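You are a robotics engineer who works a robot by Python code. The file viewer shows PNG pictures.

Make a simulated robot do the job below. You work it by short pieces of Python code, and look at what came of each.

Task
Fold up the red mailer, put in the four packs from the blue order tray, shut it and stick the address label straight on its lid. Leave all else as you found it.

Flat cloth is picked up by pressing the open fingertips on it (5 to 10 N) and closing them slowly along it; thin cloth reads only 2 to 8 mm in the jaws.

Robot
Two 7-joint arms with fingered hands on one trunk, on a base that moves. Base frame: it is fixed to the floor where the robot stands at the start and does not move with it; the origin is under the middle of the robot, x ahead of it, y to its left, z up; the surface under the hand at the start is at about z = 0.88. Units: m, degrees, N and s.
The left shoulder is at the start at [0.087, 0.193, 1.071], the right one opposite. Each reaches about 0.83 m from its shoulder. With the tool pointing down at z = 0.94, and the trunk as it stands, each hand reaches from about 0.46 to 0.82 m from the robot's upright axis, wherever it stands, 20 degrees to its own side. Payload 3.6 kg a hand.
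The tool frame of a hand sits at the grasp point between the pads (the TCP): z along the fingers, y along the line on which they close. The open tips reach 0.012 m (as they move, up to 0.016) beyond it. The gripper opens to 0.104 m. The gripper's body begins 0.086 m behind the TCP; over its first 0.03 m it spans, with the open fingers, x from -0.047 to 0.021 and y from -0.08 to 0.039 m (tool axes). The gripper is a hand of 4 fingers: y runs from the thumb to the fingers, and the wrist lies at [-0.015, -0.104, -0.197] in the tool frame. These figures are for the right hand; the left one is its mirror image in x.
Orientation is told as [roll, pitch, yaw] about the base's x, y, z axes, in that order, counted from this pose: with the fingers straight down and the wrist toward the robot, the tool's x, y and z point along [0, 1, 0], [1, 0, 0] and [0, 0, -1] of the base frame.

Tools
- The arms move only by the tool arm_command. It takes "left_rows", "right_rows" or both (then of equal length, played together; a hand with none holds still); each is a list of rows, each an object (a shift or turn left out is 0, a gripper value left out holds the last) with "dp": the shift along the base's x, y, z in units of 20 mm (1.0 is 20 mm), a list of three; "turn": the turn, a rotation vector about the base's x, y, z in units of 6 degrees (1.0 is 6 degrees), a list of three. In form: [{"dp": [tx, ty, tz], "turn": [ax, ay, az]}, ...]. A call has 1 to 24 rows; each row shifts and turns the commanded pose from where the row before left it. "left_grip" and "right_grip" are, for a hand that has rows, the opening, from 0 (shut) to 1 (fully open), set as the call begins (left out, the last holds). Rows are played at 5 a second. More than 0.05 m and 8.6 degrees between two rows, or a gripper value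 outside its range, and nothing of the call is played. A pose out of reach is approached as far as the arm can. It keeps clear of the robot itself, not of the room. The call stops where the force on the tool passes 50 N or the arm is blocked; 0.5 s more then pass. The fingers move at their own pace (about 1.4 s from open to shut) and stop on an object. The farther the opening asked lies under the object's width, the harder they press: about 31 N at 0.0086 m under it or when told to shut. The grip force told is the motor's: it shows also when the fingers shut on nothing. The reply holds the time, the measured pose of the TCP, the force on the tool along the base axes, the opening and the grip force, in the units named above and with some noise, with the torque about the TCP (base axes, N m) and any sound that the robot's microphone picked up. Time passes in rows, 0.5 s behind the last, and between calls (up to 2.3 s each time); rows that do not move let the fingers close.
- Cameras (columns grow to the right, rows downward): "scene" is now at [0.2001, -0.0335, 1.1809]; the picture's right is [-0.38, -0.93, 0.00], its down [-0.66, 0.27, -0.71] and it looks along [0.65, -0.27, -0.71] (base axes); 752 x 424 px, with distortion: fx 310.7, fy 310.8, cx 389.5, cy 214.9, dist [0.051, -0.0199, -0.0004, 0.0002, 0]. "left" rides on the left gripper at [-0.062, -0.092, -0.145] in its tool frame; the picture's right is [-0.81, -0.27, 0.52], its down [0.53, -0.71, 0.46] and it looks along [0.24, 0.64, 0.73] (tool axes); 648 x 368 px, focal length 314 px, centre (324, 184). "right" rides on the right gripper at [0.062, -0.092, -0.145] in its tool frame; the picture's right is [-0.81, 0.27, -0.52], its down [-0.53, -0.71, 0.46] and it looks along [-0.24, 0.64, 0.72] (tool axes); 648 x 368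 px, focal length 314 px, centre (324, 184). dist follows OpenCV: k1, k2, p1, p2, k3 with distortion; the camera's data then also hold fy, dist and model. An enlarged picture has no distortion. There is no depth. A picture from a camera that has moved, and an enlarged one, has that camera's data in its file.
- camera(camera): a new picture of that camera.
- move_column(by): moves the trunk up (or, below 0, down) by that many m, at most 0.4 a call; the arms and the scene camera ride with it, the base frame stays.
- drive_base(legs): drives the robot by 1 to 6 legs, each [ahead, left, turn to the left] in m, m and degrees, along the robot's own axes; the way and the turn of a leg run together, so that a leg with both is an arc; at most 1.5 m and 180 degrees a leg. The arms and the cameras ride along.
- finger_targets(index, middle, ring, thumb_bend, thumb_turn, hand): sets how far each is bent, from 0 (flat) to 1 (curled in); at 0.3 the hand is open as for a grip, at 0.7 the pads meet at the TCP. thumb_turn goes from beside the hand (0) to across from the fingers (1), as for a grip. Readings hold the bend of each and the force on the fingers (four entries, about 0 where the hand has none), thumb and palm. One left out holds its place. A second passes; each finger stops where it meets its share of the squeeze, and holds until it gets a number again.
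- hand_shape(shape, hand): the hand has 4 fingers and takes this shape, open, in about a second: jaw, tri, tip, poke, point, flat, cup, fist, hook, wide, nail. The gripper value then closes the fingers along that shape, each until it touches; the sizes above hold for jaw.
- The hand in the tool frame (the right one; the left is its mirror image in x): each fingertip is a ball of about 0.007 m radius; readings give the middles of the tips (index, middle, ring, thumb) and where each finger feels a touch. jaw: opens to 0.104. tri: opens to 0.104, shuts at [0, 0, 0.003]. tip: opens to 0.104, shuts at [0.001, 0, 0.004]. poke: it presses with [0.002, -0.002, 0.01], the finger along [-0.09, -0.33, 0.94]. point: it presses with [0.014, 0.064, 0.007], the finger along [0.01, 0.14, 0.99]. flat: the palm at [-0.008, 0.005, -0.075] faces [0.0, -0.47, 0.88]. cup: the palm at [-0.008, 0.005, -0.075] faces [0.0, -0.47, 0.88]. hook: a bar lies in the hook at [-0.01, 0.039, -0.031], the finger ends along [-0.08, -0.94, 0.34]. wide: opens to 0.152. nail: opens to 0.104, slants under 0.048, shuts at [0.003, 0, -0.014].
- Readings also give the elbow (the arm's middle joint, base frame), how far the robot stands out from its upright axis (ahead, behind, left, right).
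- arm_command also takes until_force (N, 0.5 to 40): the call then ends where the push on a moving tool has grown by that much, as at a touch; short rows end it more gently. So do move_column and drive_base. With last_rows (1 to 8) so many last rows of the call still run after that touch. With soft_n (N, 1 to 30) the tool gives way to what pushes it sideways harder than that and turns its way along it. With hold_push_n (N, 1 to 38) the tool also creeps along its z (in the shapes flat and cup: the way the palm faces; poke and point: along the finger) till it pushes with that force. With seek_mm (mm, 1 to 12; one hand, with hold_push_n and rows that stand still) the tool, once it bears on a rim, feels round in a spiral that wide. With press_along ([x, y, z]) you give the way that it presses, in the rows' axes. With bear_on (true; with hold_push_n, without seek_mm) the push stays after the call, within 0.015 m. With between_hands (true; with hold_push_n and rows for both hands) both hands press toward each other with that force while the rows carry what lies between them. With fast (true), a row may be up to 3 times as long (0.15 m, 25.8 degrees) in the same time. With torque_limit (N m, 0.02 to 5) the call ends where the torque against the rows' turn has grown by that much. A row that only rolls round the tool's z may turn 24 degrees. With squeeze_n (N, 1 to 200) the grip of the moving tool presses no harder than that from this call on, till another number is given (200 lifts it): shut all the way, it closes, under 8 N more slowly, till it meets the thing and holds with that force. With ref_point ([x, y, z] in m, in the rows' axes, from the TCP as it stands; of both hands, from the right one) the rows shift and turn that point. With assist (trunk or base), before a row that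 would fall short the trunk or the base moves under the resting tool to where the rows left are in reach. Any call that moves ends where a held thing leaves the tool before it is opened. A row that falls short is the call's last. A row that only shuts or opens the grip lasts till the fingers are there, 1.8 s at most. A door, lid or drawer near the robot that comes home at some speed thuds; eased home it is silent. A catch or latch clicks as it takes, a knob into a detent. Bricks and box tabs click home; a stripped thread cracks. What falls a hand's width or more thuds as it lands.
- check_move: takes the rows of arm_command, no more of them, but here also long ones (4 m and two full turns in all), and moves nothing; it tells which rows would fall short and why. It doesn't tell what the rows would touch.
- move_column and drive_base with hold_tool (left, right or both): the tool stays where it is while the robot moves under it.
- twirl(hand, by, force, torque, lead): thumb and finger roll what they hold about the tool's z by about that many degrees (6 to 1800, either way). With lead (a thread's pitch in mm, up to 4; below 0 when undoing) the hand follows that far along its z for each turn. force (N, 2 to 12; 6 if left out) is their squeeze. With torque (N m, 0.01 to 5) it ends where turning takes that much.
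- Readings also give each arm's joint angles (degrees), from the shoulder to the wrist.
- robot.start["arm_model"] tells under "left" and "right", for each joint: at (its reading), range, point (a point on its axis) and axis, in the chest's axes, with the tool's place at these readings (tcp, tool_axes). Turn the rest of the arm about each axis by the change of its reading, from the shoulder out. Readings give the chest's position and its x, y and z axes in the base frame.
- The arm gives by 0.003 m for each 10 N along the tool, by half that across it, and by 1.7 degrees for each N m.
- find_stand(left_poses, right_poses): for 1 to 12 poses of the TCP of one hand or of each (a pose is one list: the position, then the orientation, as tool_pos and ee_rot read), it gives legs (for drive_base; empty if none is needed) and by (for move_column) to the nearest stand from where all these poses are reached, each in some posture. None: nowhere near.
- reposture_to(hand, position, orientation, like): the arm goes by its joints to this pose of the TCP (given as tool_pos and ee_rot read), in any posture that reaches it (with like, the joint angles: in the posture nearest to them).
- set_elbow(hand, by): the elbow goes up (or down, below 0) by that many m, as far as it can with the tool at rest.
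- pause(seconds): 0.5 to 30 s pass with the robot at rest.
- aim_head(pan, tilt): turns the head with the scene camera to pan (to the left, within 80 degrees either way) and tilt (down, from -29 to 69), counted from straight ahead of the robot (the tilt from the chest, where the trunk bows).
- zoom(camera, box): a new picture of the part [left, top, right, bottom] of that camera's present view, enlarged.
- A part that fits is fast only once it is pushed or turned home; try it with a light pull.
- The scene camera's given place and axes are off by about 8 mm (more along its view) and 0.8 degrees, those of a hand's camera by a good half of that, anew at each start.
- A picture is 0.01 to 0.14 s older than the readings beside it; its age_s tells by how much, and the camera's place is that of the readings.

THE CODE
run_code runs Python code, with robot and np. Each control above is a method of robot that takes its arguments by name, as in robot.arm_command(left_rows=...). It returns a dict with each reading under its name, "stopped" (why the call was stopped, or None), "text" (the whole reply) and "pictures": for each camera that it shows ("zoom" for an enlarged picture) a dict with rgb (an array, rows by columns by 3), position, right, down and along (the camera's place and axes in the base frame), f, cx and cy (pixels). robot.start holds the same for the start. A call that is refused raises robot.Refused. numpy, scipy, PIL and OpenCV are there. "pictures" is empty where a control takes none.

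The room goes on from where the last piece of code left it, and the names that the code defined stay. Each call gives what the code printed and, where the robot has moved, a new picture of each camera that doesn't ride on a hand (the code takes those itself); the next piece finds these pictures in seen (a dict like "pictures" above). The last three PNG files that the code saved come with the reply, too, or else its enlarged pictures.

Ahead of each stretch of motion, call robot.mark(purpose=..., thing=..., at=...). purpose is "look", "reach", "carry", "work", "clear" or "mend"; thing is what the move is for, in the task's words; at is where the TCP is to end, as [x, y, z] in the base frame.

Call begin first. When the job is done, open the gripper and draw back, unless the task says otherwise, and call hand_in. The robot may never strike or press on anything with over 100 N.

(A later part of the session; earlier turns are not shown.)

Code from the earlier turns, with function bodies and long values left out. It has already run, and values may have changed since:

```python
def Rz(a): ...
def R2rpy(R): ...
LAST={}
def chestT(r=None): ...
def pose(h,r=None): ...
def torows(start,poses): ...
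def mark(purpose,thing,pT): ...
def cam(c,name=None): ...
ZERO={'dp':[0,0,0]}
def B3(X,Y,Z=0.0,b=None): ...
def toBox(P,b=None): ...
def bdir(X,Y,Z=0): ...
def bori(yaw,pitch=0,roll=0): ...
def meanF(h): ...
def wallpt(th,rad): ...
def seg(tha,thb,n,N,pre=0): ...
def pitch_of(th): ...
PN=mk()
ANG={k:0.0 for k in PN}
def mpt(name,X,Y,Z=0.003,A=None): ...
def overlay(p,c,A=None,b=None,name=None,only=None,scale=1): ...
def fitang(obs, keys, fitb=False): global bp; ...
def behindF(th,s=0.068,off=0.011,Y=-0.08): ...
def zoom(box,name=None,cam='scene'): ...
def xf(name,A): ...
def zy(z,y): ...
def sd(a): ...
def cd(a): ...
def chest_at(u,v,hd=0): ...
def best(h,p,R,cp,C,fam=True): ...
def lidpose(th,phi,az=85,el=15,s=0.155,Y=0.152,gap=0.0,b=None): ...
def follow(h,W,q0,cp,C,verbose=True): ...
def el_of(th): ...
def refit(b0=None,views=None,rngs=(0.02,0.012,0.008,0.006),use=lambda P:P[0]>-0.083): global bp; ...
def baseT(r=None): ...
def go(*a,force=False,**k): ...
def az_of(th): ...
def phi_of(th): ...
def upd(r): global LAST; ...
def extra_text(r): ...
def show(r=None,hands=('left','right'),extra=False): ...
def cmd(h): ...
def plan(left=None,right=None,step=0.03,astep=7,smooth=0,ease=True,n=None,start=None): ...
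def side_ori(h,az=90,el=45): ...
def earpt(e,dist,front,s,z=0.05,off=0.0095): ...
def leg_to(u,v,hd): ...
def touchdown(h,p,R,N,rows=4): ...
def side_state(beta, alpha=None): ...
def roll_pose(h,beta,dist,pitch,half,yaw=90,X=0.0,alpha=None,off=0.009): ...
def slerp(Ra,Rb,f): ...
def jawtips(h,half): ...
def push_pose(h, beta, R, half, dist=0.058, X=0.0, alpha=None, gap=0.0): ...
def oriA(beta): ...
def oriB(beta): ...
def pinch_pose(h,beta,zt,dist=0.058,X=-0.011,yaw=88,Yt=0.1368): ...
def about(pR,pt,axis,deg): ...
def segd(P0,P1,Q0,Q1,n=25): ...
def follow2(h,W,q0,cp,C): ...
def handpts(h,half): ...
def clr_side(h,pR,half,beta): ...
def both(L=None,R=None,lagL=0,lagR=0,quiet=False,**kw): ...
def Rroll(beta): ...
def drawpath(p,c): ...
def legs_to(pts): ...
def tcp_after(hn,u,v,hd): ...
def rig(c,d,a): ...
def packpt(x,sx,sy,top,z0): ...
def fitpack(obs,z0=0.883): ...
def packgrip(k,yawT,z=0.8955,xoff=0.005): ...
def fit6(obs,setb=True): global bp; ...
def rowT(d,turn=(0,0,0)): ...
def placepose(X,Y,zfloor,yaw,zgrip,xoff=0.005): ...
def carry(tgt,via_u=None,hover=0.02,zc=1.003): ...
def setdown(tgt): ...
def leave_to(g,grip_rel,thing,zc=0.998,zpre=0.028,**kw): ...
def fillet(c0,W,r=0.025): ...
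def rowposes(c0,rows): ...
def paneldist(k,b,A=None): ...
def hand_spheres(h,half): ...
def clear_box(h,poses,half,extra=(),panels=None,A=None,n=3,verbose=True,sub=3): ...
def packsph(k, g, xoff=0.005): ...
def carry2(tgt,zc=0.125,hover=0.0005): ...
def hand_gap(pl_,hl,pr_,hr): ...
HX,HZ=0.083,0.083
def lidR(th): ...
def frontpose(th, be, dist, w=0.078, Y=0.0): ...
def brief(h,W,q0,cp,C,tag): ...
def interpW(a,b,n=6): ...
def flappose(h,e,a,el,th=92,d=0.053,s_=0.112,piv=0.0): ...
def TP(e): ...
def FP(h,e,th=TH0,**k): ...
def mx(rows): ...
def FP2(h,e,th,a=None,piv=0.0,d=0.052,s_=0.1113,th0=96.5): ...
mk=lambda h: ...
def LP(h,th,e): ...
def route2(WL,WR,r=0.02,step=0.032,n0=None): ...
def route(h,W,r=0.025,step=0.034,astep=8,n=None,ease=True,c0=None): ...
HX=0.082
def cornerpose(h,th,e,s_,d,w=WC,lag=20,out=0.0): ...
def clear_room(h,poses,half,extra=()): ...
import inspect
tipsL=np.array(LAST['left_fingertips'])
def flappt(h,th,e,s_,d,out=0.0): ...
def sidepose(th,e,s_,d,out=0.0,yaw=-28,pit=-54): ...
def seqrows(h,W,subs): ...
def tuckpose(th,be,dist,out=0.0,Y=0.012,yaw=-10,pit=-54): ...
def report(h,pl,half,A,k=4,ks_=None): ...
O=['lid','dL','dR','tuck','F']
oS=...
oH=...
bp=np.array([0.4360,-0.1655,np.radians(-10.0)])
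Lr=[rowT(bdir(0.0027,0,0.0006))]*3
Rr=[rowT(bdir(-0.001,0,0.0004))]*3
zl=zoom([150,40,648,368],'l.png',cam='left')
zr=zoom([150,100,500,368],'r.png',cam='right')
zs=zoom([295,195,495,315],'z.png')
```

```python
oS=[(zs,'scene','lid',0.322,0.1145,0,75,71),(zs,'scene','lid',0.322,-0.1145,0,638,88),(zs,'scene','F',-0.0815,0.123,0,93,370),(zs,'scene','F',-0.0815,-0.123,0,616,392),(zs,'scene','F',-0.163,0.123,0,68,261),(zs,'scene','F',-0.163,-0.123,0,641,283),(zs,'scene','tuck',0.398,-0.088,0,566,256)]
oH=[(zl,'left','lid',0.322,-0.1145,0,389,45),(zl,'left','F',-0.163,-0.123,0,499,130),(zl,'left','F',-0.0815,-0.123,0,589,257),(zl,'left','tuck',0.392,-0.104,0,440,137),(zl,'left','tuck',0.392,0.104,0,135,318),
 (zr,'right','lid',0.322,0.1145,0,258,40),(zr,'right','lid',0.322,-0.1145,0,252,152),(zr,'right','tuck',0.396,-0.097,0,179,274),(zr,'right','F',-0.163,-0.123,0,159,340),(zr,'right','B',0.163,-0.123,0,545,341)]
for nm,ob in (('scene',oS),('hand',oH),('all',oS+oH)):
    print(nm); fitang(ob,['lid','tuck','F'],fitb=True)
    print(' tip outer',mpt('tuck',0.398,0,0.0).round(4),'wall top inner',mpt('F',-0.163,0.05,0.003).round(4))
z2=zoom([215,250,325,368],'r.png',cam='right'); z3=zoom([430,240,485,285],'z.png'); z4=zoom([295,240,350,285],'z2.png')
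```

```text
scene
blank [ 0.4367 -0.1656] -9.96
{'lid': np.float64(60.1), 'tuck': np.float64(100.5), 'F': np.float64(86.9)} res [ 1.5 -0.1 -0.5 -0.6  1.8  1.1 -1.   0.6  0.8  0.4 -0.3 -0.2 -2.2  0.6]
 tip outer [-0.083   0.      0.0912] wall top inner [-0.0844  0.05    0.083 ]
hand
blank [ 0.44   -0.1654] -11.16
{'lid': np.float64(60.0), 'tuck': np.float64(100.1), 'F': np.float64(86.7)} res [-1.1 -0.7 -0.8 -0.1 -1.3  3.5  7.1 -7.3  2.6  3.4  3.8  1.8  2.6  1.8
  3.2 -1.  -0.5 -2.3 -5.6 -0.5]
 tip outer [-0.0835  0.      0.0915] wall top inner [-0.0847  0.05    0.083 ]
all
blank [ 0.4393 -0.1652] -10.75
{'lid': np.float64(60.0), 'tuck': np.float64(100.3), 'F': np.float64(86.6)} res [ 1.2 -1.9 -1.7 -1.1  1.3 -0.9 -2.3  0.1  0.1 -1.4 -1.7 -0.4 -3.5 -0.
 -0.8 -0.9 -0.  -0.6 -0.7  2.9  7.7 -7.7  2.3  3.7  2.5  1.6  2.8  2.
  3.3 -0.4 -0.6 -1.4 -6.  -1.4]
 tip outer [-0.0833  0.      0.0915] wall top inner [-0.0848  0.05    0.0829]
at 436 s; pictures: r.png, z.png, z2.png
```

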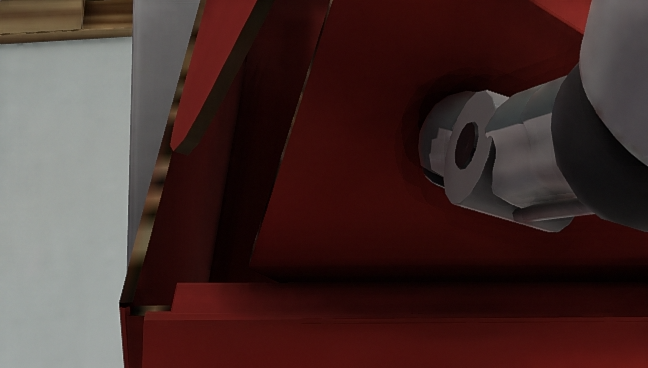

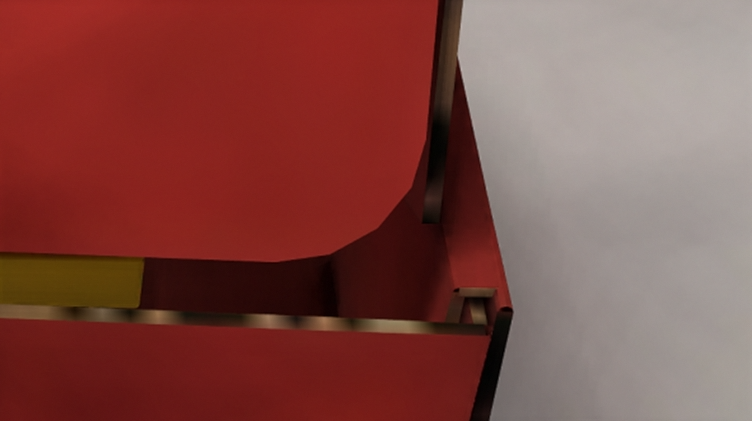

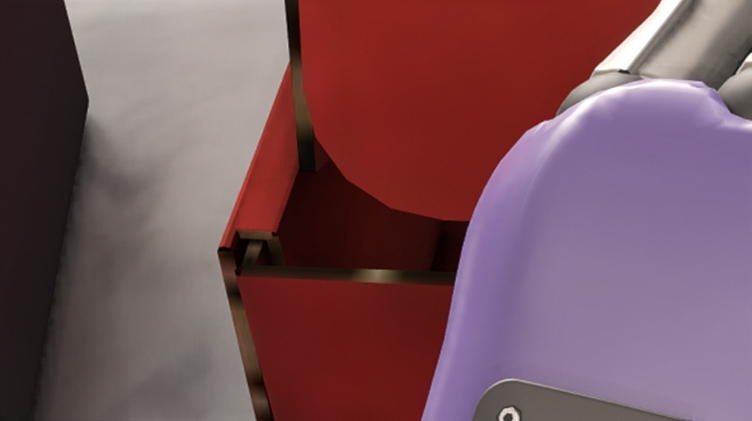

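```python
tipsR=np.array(LAST['right_fingertips']); pR,RR=cmd('right'); pRm,RRm=pose('right')
Rbox=Rz(np.degrees(bp[2]))
def lidgap(p,R,th,tips):
    n=np.array([sd(th),0,cd(th)]); return [round(float((toBox(p+R@t)-[HX,0,HZ])@n),4) for t in tips]
th0=30.0; print('gap now',lidgap(pRm,RRm,th0,tipsR),'cmd',lidgap(pR,RR,th0,tipsR))
t_=np.array([-cd(th0),0,sd(th0)]); fb=toBox(pR+RR@tipsR[1]); s0=(fb-[HX,0,HZ])@t_; print(fb,s0)
Rend=bori(80,10,4)
def presspose(th,f,s_=None,Y=None,gap=0.0080):
    s_=s0 if s_ is None else s_; Y=fb[1] if Y is None else Y
    R=slerp(RR,Rend,f); t=np.array([-cd(th),0,sd(th)]); n=np.array([sd(th),0,cd(th)])
    p=B3(*(np.array([HX,Y,HZ])+s_*t))-R@tipsR[1]; g=min(lidgap(p,R,th,tipsR[:3]))
    return p+Rbox@n*(gap-g),R
PA=[presspose(th,f) for th,f in ((29,0.04),(27.5,0.1),(26,0.16),(24.3,0.22),(22.6,0.28),(21,0.34))]
PB=[presspose(th,f) for th,f in ((18,0.46),(15,0.58),(12,0.70),(9,0.81),(6,0.9),(3,0.97),(0,1))]
for pl,th in zip(PA+PB,(29,27.5,26,24.3,22.6,21,18,15,12,9,6,3,0)):
    A=dict(ANG); A.update(lid=90-th,tuck=min(103,90+th*0.6),dR=89,dL=89); print(th,toBox(pl[0]).round(3),R2rpy(pl[1]).round(0),report('right',pl,0.029,A,k=5),lidgap(*pl,th,tipsR))
Rr=torows(cmd('right'),PA); Rr2=torows(PA[-1],PB); print(mx(Rr),mx(Rr2))
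Lr=[rowT(bdir(dx,0,dz)) for dx,dz in ((0.0015,-0.001),(0.0005,-0.003),(0,-0.0035),(0,-0.0035),(-0.0005,-0.0035),(-0.001,-0.0025))]
print(robot.check_move(right_rows=Rr+Rr2,left_rows=Lr+[ZERO]*len(Rr2))['text'])
cp,C=chestT(); follow('right',PA+PB,LAST['right_joint angles'],cp,C);
pL,RL=cmd('left'); print([toBox(pL+RL@t).round(4) for t in tipsL])
```

```text
gap now [0.0097, 0.0088, 0.0113, -0.023] cmd [0.0097, 0.0088, 0.0113, -0.023]
[-0.00327726 -0.07952445  0.14238661] 0.10354558067738727
29 [-0.021 -0.101  0.136] [ 31. -29.  59.] [('thb', 'dR', 0), ('i', 'lid', 1), ('m', 'lid', 2), ('r', 'lid', 6), ('thb2', 'dR', 18)] [0.0089, 0.008, 0.0105, -0.0224]
27.5 [-0.022 -0.102  0.135] [ 28. -27.  61.] [('i', 'lid', 1), ('thb', 'dR', 1), ('m', 'lid', 2), ('r', 'lid', 6), ('thb2', 'dR', 18)] [0.0089, 0.008, 0.0106, -0.0202]
26 [-0.023 -0.102  0.133] [ 26. -24.  62.] [('i', 'lid', 1), ('m', 'lid', 2), ('thb', 'dR', 2), ('r', 'lid', 6), ('thb2', 'dR', 18)] [0.0088, 0.008, 0.0108, -0.018]
24.3 [-0.025 -0.102  0.131] [ 25. -22.  63.] [('i', 'lid', 1), ('m', 'lid', 1), ('thb', 'dR', 3), ('r', 'lid', 5), ('thb2', 'dR', 19)] [0.0088, 0.008, 0.0108, -0.0156]
22.6 [-0.026 -0.102  0.129] [ 23. -20.  64.] [('i', 'lid', 1), ('m', 'lid', 1), ('thb', 'dR', 4), ('r', 'lid', 5), ('thb2', 'dR', 19)] [0.0088, 0.008, 0.0109, -0.0132]
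21 [-0.027 -0.102  0.128] [ 21. -17.  65.] [('i', 'lid', 1), ('m', 'lid', 1), ('thb', 'dR', 5), ('r', 'lid', 5), ('thb2', 'dR', 20)] [0.0087, 0.008, 0.011, -0.0107]
18 [-0.029 -0.102  0.124] [ 18. -12.  66.] [('i', 'lid', 1), ('m', 'lid', 1), ('r', 'lid', 5), ('thb', 'dR', 6), ('thb2', 'dR', 23)] [0.0085, 0.008, 0.0113, -0.0057]
15 [-0.031 -0.102  0.121] [14. -7. 67.] [('i', 'lid', 0), ('m', 'lid', 0), ('r', 'lid', 4), ('thb', 'dR', 7), ('i2', 'lid', 23)] [0.0082, 0.008, 0.0116, -0.0005]
12 [-0.033 -0.102  0.117] [11. -3. 68.] [('i', 'lid', 0), ('m', 'lid', 0), ('r', 'lid', 4), ('thb', 'dR', 8), ('i2', 'lid', 22)] [0.008, 0.0081, 0.012, 0.005]
9 [-0.034 -0.102  0.114] [ 9.  2. 69.] [('i', 'lid', 0), ('m', 'lid', 0), ('r', 'lid', 4), ('thb', 'dR', 10), ('i2', 'lid', 21)] [0.008, 0.0084, 0.0125, 0.0102]
6 [-0.035 -0.101  0.11 ] [ 6.  6. 69.] [('m', 'lid', 0), ('i', 'lid', 0), ('r', 'lid', 3), ('thb', 'dR', 13), ('r2', 'lid', 19)] [0.008, 0.0084, 0.0125, 0.0145]
3 [-0.036 -0.101  0.105] [ 5.  9. 69.] [('m', 'lid', -1), ('i', 'lid', 0), ('r', 'lid', 3), ('thb', 'sR', 14), ('r2', 'lid', 18)] [0.008, 0.0083, 0.0122, 0.018]
0 [-0.036 -0.101  0.1  ] [ 4. 10. 69.] [('m', 'lid', -1), ('i', 'lid', 0), ('r', 'lid', 1), ('thb', 'sR', 9), ('r2', 'lid', 16)] [0.0083, 0.008, 0.0113, 0.0197]
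(np.float64(0.002), np.float64(2.9)) (np.float64(0.005), np.float64(5.8))
every row is in reach
left fingertips at the last pose, as now bent (base frame): [[0.269, -0.28, 0.988], [0.281, -0.268, 0.987], [0.29, -0.255, 0.988], [0.25, -0.252, 0.939]]
right fingertips at the last pose, as now bent (base frame): [[0.273, -0.359, 0.971], [0.283, -0.373, 0.97], [0.293, -0.386, 0.974], [0.239, -0.406, 0.982]]
[ 0.4   -0.261  1.016] err 0.0mm 0.0 m26 [ 90  25 -38  46 116 -89 -53] el [ 0.12 -0.44  1.09] wr [ 0.41 -0.46  1.11]
[ 0.399 -0.261  1.015] err 0.0mm 0.0 m26 [ 90  26 -38  49 114 -89 -52] el [ 0.12 -0.44  1.09] wr [ 0.41 -0.46  1.12]
[ 0.397 -0.261  1.013] err 0.0mm 0.0 m26 [ 90  26 -39  51 112 -89 -50] el [ 0.12 -0.44  1.09] wr [ 0.41 -0.45  1.13]
[ 0.396 -0.261  1.011] err 0.0mm 0.0 m27 [ 90  27 -40  53 110 -88 -49] el [ 0.12 -0.44  1.09] wr [ 0.41 -0.45  1.13]
[ 0.395 -0.261  1.009] err 0.0mm 0.0 m27 [ 91  28 -41  55 109 -88 -48] el [ 0.12 -0.44  1.09] wr [ 0.41 -0.44  1.14]
[ 0.393 -0.261  1.008] err 0.0mm 0.0 m28 [ 91  28 -43  57 107 -87 -47] el [ 0.12 -0.45  1.09] wr [ 0.4  -0.43  1.15]
[ 0.392 -0.26   1.004] err 0.0mm 0.0 m28 [ 93  29 -46  60 105 -87 -45] el [ 0.12 -0.45  1.1 ] wr [ 0.4  -0.42  1.16]
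[ 0.39  -0.26   1.001] err 0.0mm 0.0 m29 [ 95  30 -50  64 102 -86 -43] el [ 0.12 -0.45  1.11] wr [ 0.4  -0.4   1.17]
[ 0.388 -0.259  0.997] err 0.0mm 0.0 m30 [ 97  30 -54  67  99 -85 -41] el [ 0.12 -0.45  1.12] wr [ 0.4  -0.38  1.18]
[ 0.387 -0.259  0.994] err 0.0mm 0.0 m30 [ 99  30 -57  69  96 -85 -39] el [ 0.13 -0.45  1.12] wr [ 0.39 -0.37  1.19]
[ 0.386 -0.258  0.99 ] err 0.0mm 0.0 m31 [100  30 -61  71  94 -84 -38] el [ 0.13 -0.45  1.13] wr [ 0.39 -0.35  1.19]
[ 0.385 -0.258  0.985] err 0.0mm 0.0 m31 [102  30 -64  72  93 -84 -36] el [ 0.13 -0.45  1.14] wr [ 0.39 -0.34  1.19]
[ 0.385 -0.258  0.98 ] err 0.0mm 0.0 m32 [102  30 -66  73  93 -83 -36] el [ 0.13 -0.45  1.14] wr [ 0.39 -0.33  1.19]
[array([-0.0845, -0.009 ,  0.1244]), array([-0.0816,  0.0076,  0.1256]), array([-0.0805,  0.0238,  0.1283]), array([-0.1169,  0.0051,  0.0767])]
at 436 s; pictures: scene
```

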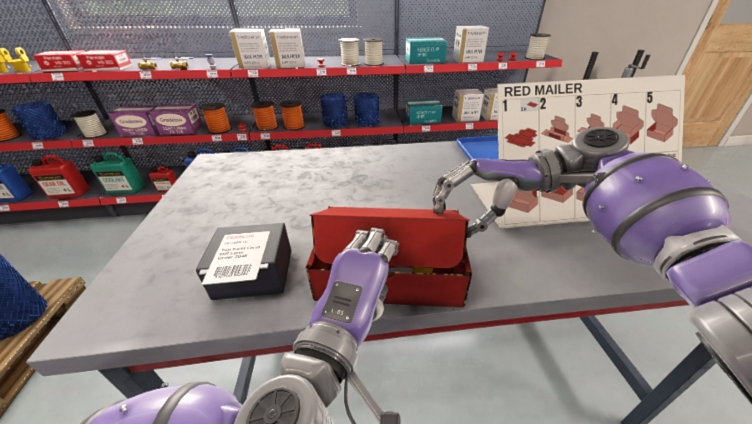

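```python
Lr=[rowT(bdir(dx,0,dz)) for dx,dz in ((0.002,-0.001),(0.0005,-0.0035),(0,-0.004),(0,-0.004),(-0.0005,-0.004),(-0.001,-0.0035))]
mark('work','mailer lid and its tuck flap',PA[-1][0])
r=both(Lr,Rr,until_force=8)
zl=zoom([150,40,648,368],'l.png',cam='left'); zr=cam('right','r.png'); zs=zoom([295,195,495,315],'z.png')
```

```text
STOP: stopped in row 4 (right hand): the held thing left the tool; the commanded pose is now the measured one
t 437.5
  left T [ 0.3407 -0.1445  0.9808] box [-0.1008  0.002   0.1008] rpy [  0.2 -56.2 -24.6] F [-2.5 -0.3  0.9] w 0.0442 jaw ff [0.0, 0.2, 2.1, 0.0, 0.1, 0.0] q [62, 38, -73, 127, -44, -62, 83] 
     touch(box) [None, None, [-0.068, 0.027, 0.123], None]
  right T [ 0.3985 -0.2579  1.0163] box [-0.0228 -0.0986  0.1363] rpy [ 29.2 -27.3  60.2] F [ 0.  -0.3 -0.2] w 0.0467 jaw ff [0.0, 0.0, 0.0, 0.1, 0.1, 0.0] q [90, 26, -39, 48, 116, -88, -52] 
  * stops so far 1, the hardest at 54 N
at 438 s; pictures: scene, l.png, r.png, z.png
```

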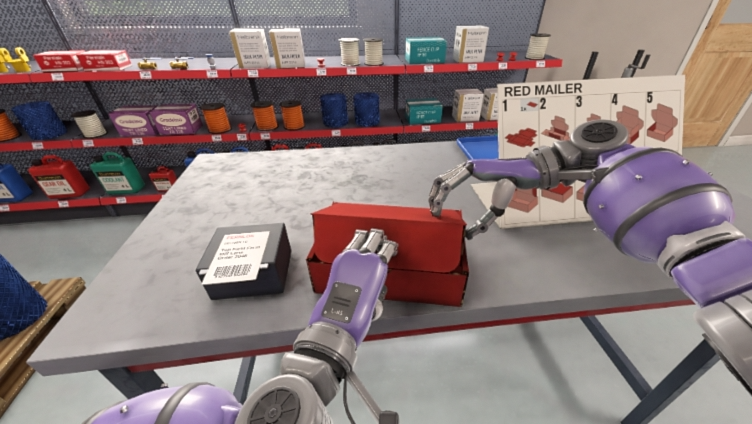

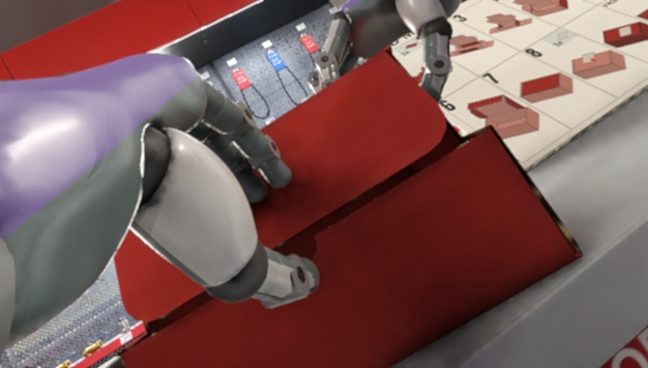

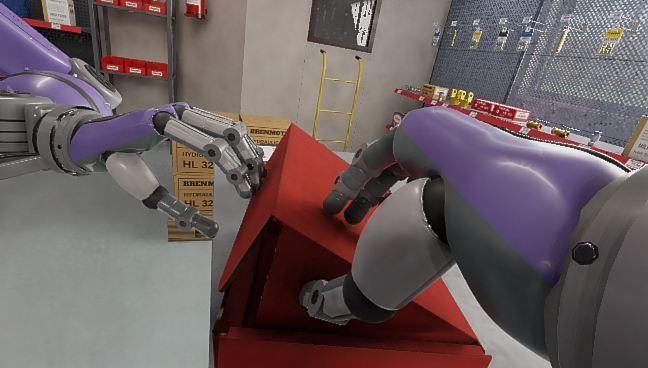

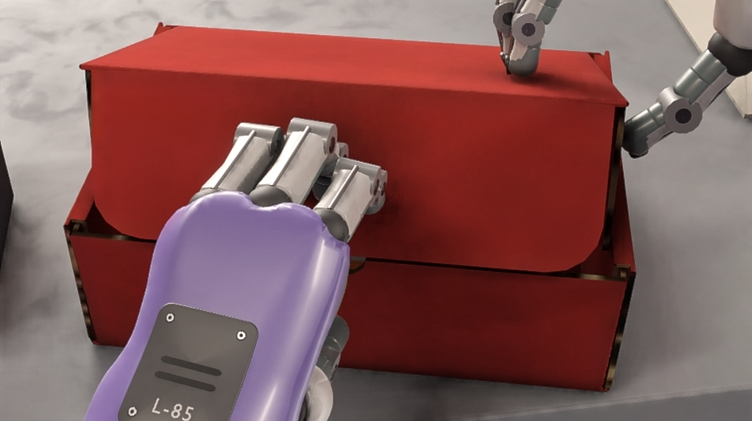

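```python
oS=[(zs,'scene','lid',0.322,0.1145,0,78,66),(zs,'scene','lid',0.322,-0.1145,0,628,104),(zs,'scene','F',-0.0815,0.123,0,93,343),(zs,'scene','F',-0.0815,-0.123,0,608,391),(zs,'scene','F',-0.163,0.123,0,68,235),(zs,'scene','F',-0.163,-0.123,0,631,281),(zs,'scene','tuck',0.398,-0.088,0,553,272)]
oH=[(zl,'left','lid',0.322,-0.1145,0,389,49),(zl,'left','F',-0.163,-0.123,0,491,126),(zl,'left','F',-0.0815,-0.123,0,581,256),(zl,'left','tuck',0.392,-0.104,0,443,138),(zl,'left','tuck',0.392,0.104,0,135,320),
 (zr,'right','lid',0.322,0.1145,0,292,123),(zr,'right','lid',0.322,-0.1145,0,272,216),(zr,'right','tuck',0.396,-0.097,0,219,291),(zr,'right','F',-0.163,-0.123,0,212,331),(zr,'right','B',0.163,-0.123,0,491,354)]
for nm,ob in (('scene',oS),('hand',oH),('all',oS+oH)):
    print(nm); fitang(ob,['lid','tuck','F'],fitb=True)
    print(' tip outer',mpt('tuck',0.398,0,0.0).round(4),'wall top inner',mpt('F',-0.163,0.05,0.003).round(4))
show()
z2=zoom([180,250,290,368],'r.png',cam='right'); z3=zoom([425,245,480,290],'z.png')
overlay(zs,'scene',name='z2.png',scale=1.3,only=O);
```

```text
scene
blank [ 0.4445 -0.168 ] -13.44
{'lid': np.float64(62.7), 'tuck': np.float64(95.3), 'F': np.float64(86.9)} res [ 1.6  0.2 -0.1 -0.6  1.8  1.4 -1.5  0.4  0.8  0.4 -0.7 -0.1 -1.7  0.3]
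 tip outer [-0.0897  0.      0.0859] wall top inner [-0.0844  0.05    0.083 ]
hand
blank [ 0.4481 -0.1671] -14.85
{'lid': np.float64(62.7), 'tuck': np.float64(94.2), 'F': np.float64(86.2)} res [-0.3 -2.2 -1.   1.1 -0.5  2.9  4.7 -5.4  2.3  4.1  4.2  1.5  4.1  2.4
  1.7 -0.6 -0.5 -1.6 -5.9 -0.4]
 tip outer [-0.091   0.      0.0866] wall top inner [-0.0855  0.05    0.0829]
all
blank [ 0.4474 -0.167 ] -14.42
{'lid': np.float64(62.6), 'tuck': np.float64(94.4), 'F': np.float64(86.2)} res [ 0.8 -1.8 -2.1 -1.1  0.8 -0.9 -3.4 -0.  -0.5 -1.3 -2.9  0.  -3.9 -0.2
  0.2 -2.6 -0.1  0.4  0.4  2.2  5.6 -6.1  2.2  4.2  3.   1.3  4.5  2.7
  1.8  0.2 -0.4 -0.6 -6.  -1.2]
 tip outer [-0.0907  0.      0.0866] wall top inner [-0.0854  0.05    0.0829]
t 437.5
  left T [ 0.3407 -0.1445  0.9808] box [-0.109  -0.0048  0.1008] rpy [  0.2 -56.2 -24.6] F [-2.5 -0.3  0.9] w 0.0442 jaw ff [0.0, 0.2, 2.1, 0.0, 0.1, 0.0] q [62, 38, -73, 127, -44, -62, 83] 
     touch(box) [None, None, [-0.078, 0.023, 0.123], None]
  right T [ 0.3985 -0.2579  1.0163] box [-0.0248 -0.1002  0.1363] rpy [ 29.2 -27.3  60.2] F [ 0.  -0.3 -0.2] w 0.0467 jaw ff [0.0, 0.0, 0.0, 0.1, 0.1, 0.0] q [90, 26, -39, 48, 116, -88, -52] 
  * stops so far 1, the hardest at 54 N
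at 438 s; pictures: r.png, z.png, z2.png
```

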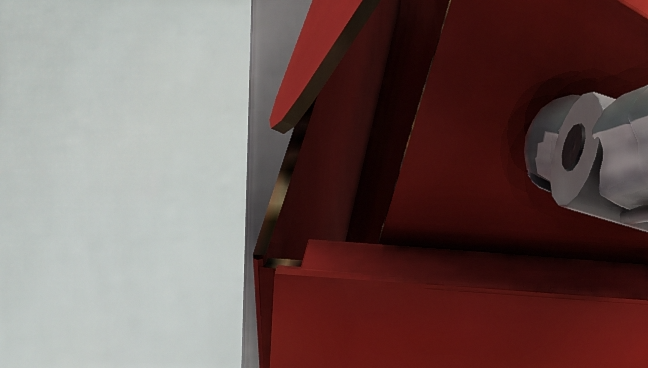

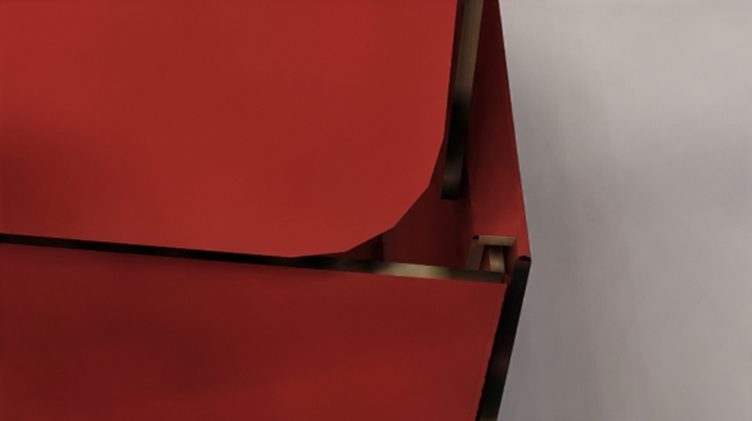

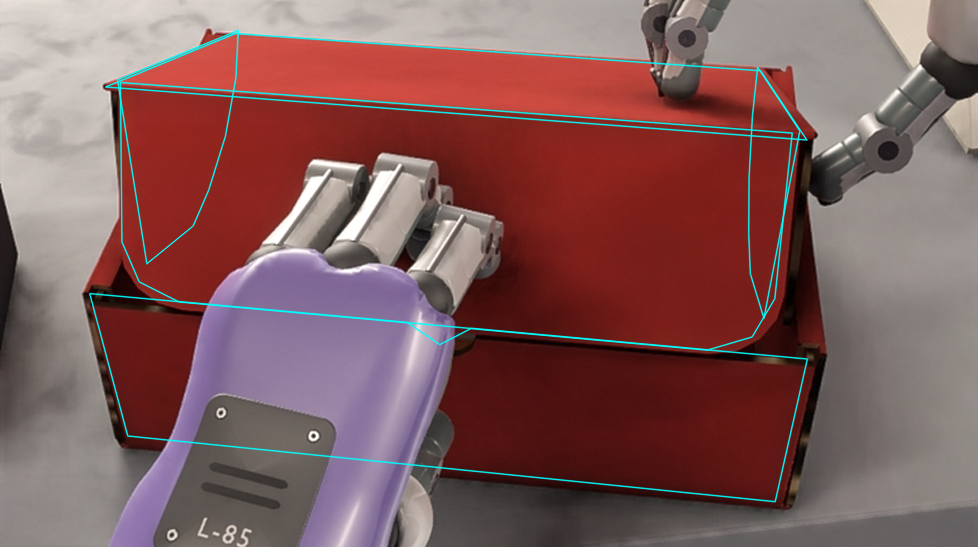

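```python
bp=np.array([0.4470,-0.1671,np.radians(-14.3)]); ANG.update(lid=62.7,tuck=94.5,F=86.3,dL=88,dR=88)
c0=cmd('right'); Rk=bori(22,0)
WR=[(c0[0]+bdir(0.004,-0.014,0.035),slerp(c0[1],Rk,0.12)),(B3(0.05,-0.06,0.175),slerp(c0[1],Rk,0.65)),(B3(0.112,0.012,0.145),Rk)]
Rr,Rp=route('right',WR,r=0.03,step=0.03); print(len(Rr),mx(Rr))
clear_box('right',Rp,0.031); clear_room('right',Rp,0.031)
W2=[(B3(0.122,0.016,0.11),Rk),(B3(0.120,0.018,0.07),Rk),(B3(0.105,0.018,0.07),Rk)]
P2=interpW(Rp[-1],W2[0],3)+interpW(W2[0],W2[1],3)+interpW(W2[1],W2[2],2)
clear_box('right',[Rp[-1]]+P2,0.008); clear_room('right',P2,0.008)
print(robot.check_move(right_rows=Rr+torows(Rp[-1],P2))['text'])
cp,C=chestT(); follow('right',Rp[1:]+P2,LAST['right_joint angles'],cp,C);
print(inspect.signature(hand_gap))
```

```text
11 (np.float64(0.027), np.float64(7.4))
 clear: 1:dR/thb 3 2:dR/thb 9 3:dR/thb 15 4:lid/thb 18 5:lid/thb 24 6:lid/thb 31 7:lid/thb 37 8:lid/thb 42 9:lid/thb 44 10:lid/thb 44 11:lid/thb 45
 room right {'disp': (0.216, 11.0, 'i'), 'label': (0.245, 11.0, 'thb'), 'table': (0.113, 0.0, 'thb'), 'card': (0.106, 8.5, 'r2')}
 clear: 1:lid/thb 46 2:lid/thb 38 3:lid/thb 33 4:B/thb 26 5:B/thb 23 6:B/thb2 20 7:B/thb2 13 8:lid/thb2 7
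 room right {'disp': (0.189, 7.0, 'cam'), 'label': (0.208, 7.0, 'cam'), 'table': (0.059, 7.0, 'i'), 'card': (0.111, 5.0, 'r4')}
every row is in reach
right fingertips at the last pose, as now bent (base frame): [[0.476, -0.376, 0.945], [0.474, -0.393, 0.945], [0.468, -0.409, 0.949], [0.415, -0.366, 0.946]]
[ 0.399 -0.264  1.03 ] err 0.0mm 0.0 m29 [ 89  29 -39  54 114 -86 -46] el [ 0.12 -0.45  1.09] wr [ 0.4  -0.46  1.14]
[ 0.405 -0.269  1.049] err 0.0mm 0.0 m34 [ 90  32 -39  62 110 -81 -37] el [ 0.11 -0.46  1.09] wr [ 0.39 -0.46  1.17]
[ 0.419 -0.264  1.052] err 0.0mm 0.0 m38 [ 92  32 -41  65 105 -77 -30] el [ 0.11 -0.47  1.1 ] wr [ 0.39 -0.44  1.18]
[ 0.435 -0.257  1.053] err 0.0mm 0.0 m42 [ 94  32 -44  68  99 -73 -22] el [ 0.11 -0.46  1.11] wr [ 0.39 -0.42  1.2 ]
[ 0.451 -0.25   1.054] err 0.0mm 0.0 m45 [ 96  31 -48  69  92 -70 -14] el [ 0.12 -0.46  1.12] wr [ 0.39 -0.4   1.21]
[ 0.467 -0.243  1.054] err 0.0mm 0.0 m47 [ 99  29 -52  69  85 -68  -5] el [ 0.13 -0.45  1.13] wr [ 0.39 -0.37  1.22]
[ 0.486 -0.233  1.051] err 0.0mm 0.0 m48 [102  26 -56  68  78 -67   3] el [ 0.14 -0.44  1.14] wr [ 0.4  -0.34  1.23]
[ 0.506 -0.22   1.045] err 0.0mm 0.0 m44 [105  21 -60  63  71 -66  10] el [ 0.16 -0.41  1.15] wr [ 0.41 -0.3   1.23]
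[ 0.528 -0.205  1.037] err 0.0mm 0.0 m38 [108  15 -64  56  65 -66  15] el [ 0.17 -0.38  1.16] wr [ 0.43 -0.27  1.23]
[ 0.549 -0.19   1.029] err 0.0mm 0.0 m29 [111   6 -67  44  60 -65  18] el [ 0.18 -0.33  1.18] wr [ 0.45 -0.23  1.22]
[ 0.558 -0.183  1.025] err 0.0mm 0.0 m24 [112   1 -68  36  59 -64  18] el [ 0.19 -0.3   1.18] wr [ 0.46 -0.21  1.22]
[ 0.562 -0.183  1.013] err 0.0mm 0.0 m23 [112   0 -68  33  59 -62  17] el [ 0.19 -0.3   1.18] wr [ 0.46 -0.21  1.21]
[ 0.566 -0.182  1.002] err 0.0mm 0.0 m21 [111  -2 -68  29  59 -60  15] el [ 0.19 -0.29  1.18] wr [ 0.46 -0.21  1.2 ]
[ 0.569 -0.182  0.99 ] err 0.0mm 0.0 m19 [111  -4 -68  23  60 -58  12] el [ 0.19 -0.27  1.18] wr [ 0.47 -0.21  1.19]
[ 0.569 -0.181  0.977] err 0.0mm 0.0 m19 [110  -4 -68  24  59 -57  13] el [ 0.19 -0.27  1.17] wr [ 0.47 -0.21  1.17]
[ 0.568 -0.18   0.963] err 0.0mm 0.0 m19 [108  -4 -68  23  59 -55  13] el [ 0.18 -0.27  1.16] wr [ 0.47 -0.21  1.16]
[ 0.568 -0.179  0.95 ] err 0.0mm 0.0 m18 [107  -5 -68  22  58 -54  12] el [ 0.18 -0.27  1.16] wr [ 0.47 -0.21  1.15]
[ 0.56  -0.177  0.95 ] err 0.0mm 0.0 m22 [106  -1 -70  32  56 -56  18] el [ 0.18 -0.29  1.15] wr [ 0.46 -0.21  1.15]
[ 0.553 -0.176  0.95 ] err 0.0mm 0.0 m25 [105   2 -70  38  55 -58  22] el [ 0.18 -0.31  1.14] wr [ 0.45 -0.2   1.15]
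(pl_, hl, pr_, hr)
at 438 s; pictures: scene
```

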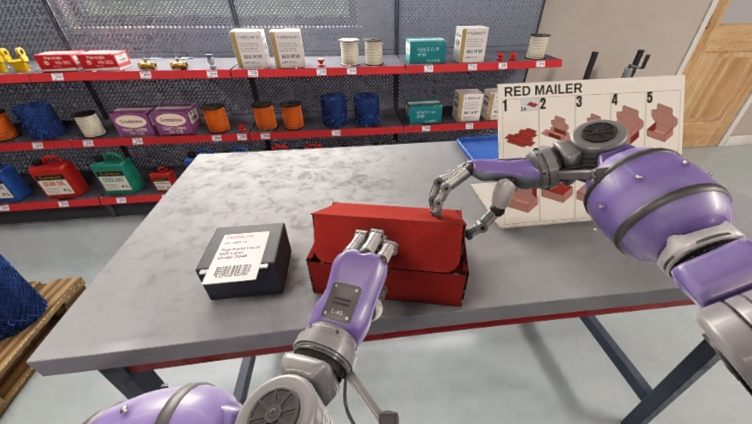

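```python
mark('mend','mailer (brace its back wall)',B3(0.107,0.018,0.07))
r=both(None,torows(c0,interpW(c0,WR[0],2)),quiet=True)
Rr,Rp=route('right',[WR[1],(B3(0.116,0.014,0.135),Rk),(B3(0.119,0.018,0.071),Rk)],r=0.03,step=0.03); print(len(Rr),mx(Rr))
clear_box('right',Rp,0.012)
r=both(None,Rr,right_grip=0.0)
if not r['stopped']:
    r=both(None,[rowT(bdir(-0.002,0,0))]*10,until_force=1.5)
zl=zoom([150,40,648,368],'l.png',cam='left'); zr=cam('right','r.png'); zs=zoom([295,175,495,315],'z.png')
```

```text
12 (np.float64(0.027), np.float64(7.5))
 clear: 1:lid/thb 16 2:lid/thb 20 3:lid/thb 27 4:lid/thb 35 5:lid/thb 41 6:lid/thb 47 7:lid/thb 49 8:lid/thb 48 9:lid/thb 42 10:lid/thb 26 11:B/thb 17 12:B/thb2 16
t 441.2
  left T [ 0.3407 -0.1446  0.9804] box [-0.1086 -0.0044  0.1004] rpy [  0.2 -56.2 -24.6] F [-1.9 -0.3  1. ] w 0.044 jaw ff [0.0, 2.6, 0.0, 0.0, 0.1, 0.0] q [62, 38, -73, 127, -44, -62, 83] 
     touch(box) [None, [-0.081, 0.006, 0.117], None, None]
  right T [ 0.5667 -0.1812  0.9528] box [0.1195 0.0159 0.0728] rpy [0.2 0.  7.8] F [ 0.1  0.7 -1.2] w 0.0 jaw ff [0.1, 0.0, 0.1, 0.0, 0.1, 0.1] q [108, -3, -72, 26, 62, -54, 15] 
  * stops so far 1, the hardest at 54 N
   STOP: stopped in row 10 (right hand): the force on the tool changed by as much as was asked; the commanded pose now lies on the row's line, as far along as the tool got
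t 444.0
  left T [ 0.3402 -0.1435  0.9794] box [-0.1093 -0.0035  0.0994] rpy [  0.2 -56.1 -24.6] F [-1.4  0.5  0.5] w 0.0436 jaw ff [0.0, 1.9, 0.1, 0.0, 0.0, 0.1] q [62, 38, -73, 127, -44, -62, 83] 
     touch(box) [None, [-0.082, 0.007, 0.115], None, None]
  right T [ 0.5468 -0.1773  0.9519] box [0.0993 0.0147 0.0719] rpy [0.2 0.  7.8] F [2.4 1.1 1.9] w 0.0 jaw ff [0.0, 0.1, 0.0, 0.0, 1.7, 0.0] q [106, 5, -74, 44, 58, -58, 25] 
     touch(box) [None, None, None, [0.081, 0.01, 0.083]]
  * stops so far 1, the hardest at 54 N
at 444 s; pictures: scene, l.png, r.png, z.png
```

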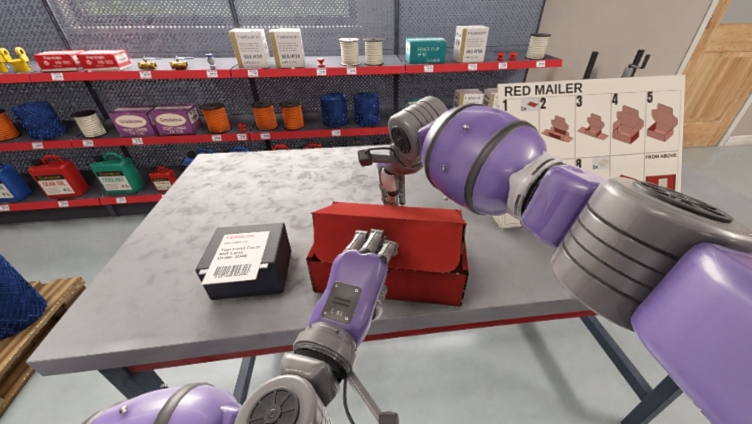

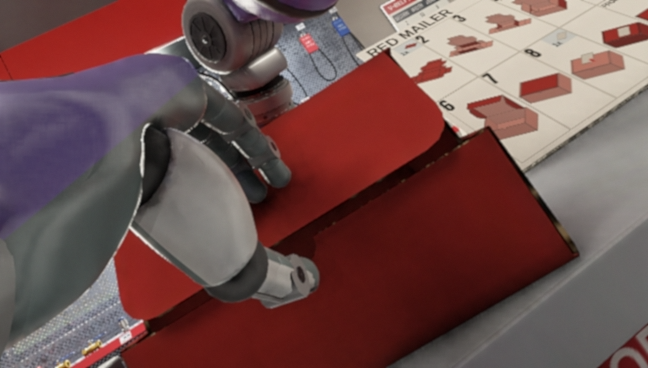

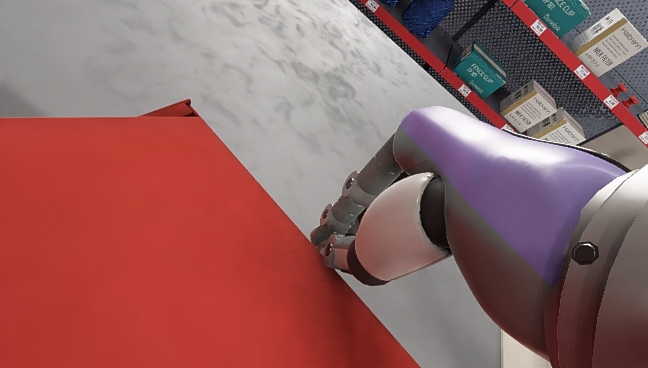

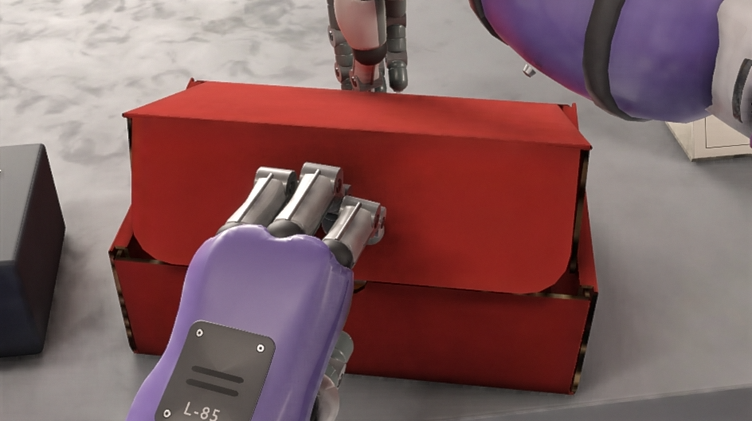

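```python
Lr=[rowT(bdir(dx,0,dz)) for dx,dz in ((0.0015,0.003),(0.002,0.003),(0.003,0.001),(0.003,0),(0.003,0))]
mark('work','tuck flap of the mailer',cmd('left')[0]+bdir(0.0125,0,0.007))
r=both(Lr,None,until_force=9)
zl=zoom([150,40,648,368],'l.png',cam='left'); zs=zoom([295,195,495,315],'z.png'); z3=zoom([425,245,480,290],'z2.png')
```

```text
t 445.5
  left T [ 0.3514 -0.1466  0.9882] box [-0.0977 -0.0037  0.1082] rpy [  0.2 -56.3 -24.3] F [-3.8  0.8  1.4] w 0.0431 jaw ff [0.0, 3.7, 0.0, 0.0, 0.0, 0.2] q [63, 38, -72, 126, -42, -61, 82] 
     touch(box) [None, [-0.07, 0.006, 0.125], None, None]
  right T [ 0.5471 -0.1771  0.9517] box [0.0995 0.015  0.0717] rpy [0.2 0.1 7.9] F [ 1.9 -1.5  1.2] w 0.0 jaw ff [0.0, 0.0, 0.0, 0.0, 1.7, 0.0] q [106, 5, -74, 43, 58, -58, 25] 
     touch(box) [None, None, None, [0.081, 0.011, 0.085]]
  * stops so far 1, the hardest at 54 N
at 445 s; pictures: scene, l.png, z.png, z2.png
```

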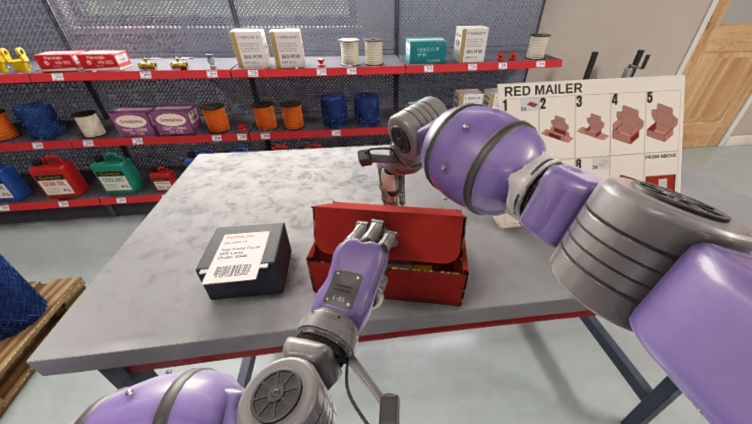

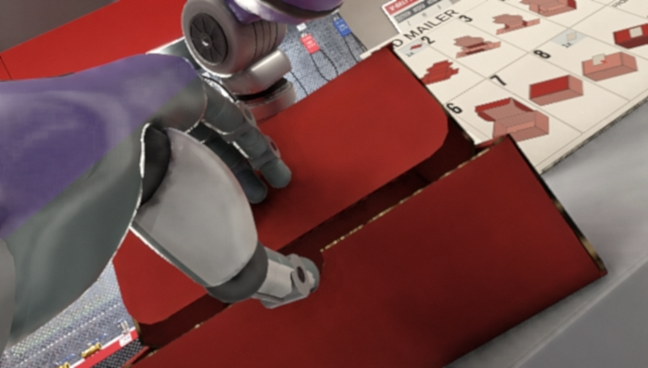

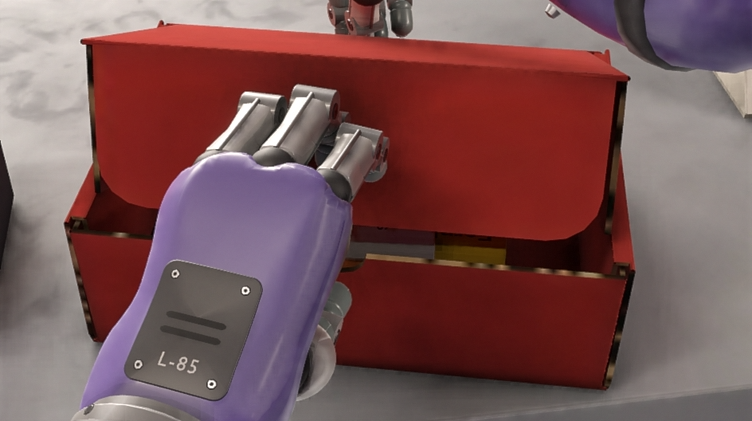

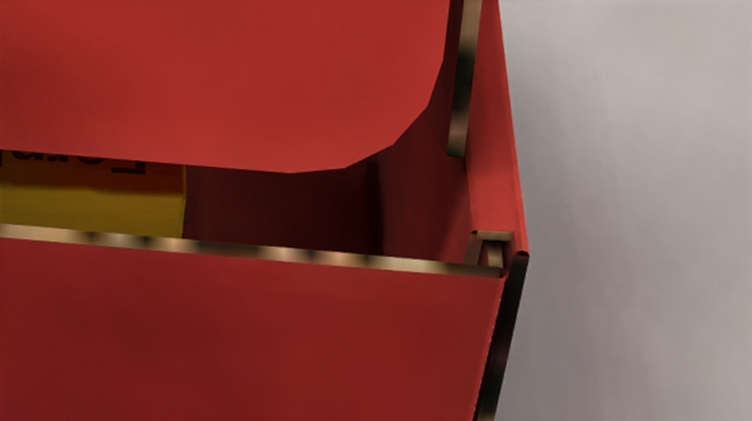

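```python
oS=[(zs,'scene','lid',0.322,0.1145,0,80,40),(zs,'scene','lid',0.322,-0.1145,0,630,79),(zs,'scene','F',-0.0815,0.123,0,93,341),(zs,'scene','F',-0.0815,-0.123,0,608,389),(zs,'scene','F',-0.163,0.123,0,68,232),(zs,'scene','F',-0.163,-0.123,0,630,279),(zs,'scene','tuck',0.398,-0.088,0,553,240)]
oH=[(zl,'left','lid',0.322,-0.1145,0,393,42),(zl,'left','F',-0.163,-0.123,0,509,136),(zl,'left','F',-0.0815,-0.123,0,606,274),(zl,'left','tuck',0.392,-0.104,0,445,141),(zl,'left','tuck',0.392,0.104,0,139,323)]
for nm,ob in (('scene',oS),('all',oS+oH)):
    print(nm); fitang(ob,['lid','tuck','F'],fitb=True)
    print(' tip outer',mpt('tuck',0.398,0,0.0).round(4),'wall top inner',mpt('F',-0.163,0.05,0.003).round(4))
pL,RL=cmd('left'); print([toBox(pL+RL@np.array(t)).round(4) for t in LAST['left_fingertips']])
```

```text
scene
blank [ 0.4454 -0.1682] -13.65
{'lid': np.float64(59.2), 'tuck': np.float64(105.1), 'F': np.float64(87.0)} res [ 1.4  0.4 -0.2 -0.6  1.9  1.2 -1.6  0.5  0.9  0.4 -0.6 -0.  -1.7  0.2]
 tip outer [-0.077   0.      0.0917] wall top inner [-0.0843  0.05    0.083 ]
all
blank [ 0.4471 -0.1657] -13.09
{'lid': np.float64(58.8), 'tuck': np.float64(107.9), 'F': np.float64(86.9)} res [-0.  -0.4 -1.9 -2.4  0.8  1.1 -2.9 -0.7 -0.3  0.4 -2.  -1.2 -3.2 -2.5
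 -2.8  0.   0.4 -0.1  0.3  1.5  3.9 -3.9  3.3  3.1]
 tip outer [-0.0734  0.      0.0917] wall top inner [-0.0844  0.05    0.083 ]
[array([-0.0795, -0.0121,  0.1303]), array([-0.0764,  0.0047,  0.1306]), array([-0.0766,  0.0217,  0.1329]), array([-0.1116, -0.    ,  0.0815])]
at 445 s; pictures: none, as the robot has not moved
```

```python
bp=np.array([0.4472,-0.1670,np.radians(-14.0)])
Lr=[rowT(bdir(dx,0,dz)) for dx,dz in ((0,-0.004),(0,-0.005),(0,-0.005),(-0.0007,-0.005),(-0.0009,-0.004),(-0.0009,-0.003))]
mark('work','mailer lid and its tuck flap',cmd('left')[0]+bdir(-0.0025,0,-0.026))
r=both(Lr,None,until_force=8)
zl=zoom([150,40,648,368],'l.png',cam='left'); zs=zoom([295,195,495,315],'z.png'); z3=zoom([425,245,480,290],'z2.png')
```

```text
t 447.0
  left T [ 0.3497 -0.1472  0.9607] box [-0.0994 -0.0043  0.0807] rpy [  0.3 -56.4 -24.3] F [-1.8  0.5  1.4] w 0.0437 jaw ff [0.0, 1.3, 1.0, 0.0, 0.0, 0.0] q [60, 37, -72, 123, -47, -59, 86] 
     touch(box) [None, [-0.072, 0.005, 0.098], [-0.072, 0.023, 0.1], None]
  right T [ 0.547  -0.1772  0.9518] box [0.0993 0.0143 0.0718] rpy [0.2 0.  7.9] F [0.1 0.  0.8] w 0.0 jaw ff [0.1, 0.0, 0.0, 0.0, 0.6, 0.0] q [106, 5, -74, 43, 58, -58, 25] 
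     touch(box) [None, None, None, [0.081, 0.01, 0.084]]
  * stops so far 1, the hardest at 54 N
at 447 s; pictures: scene, l.png, z.png, z2.png
```

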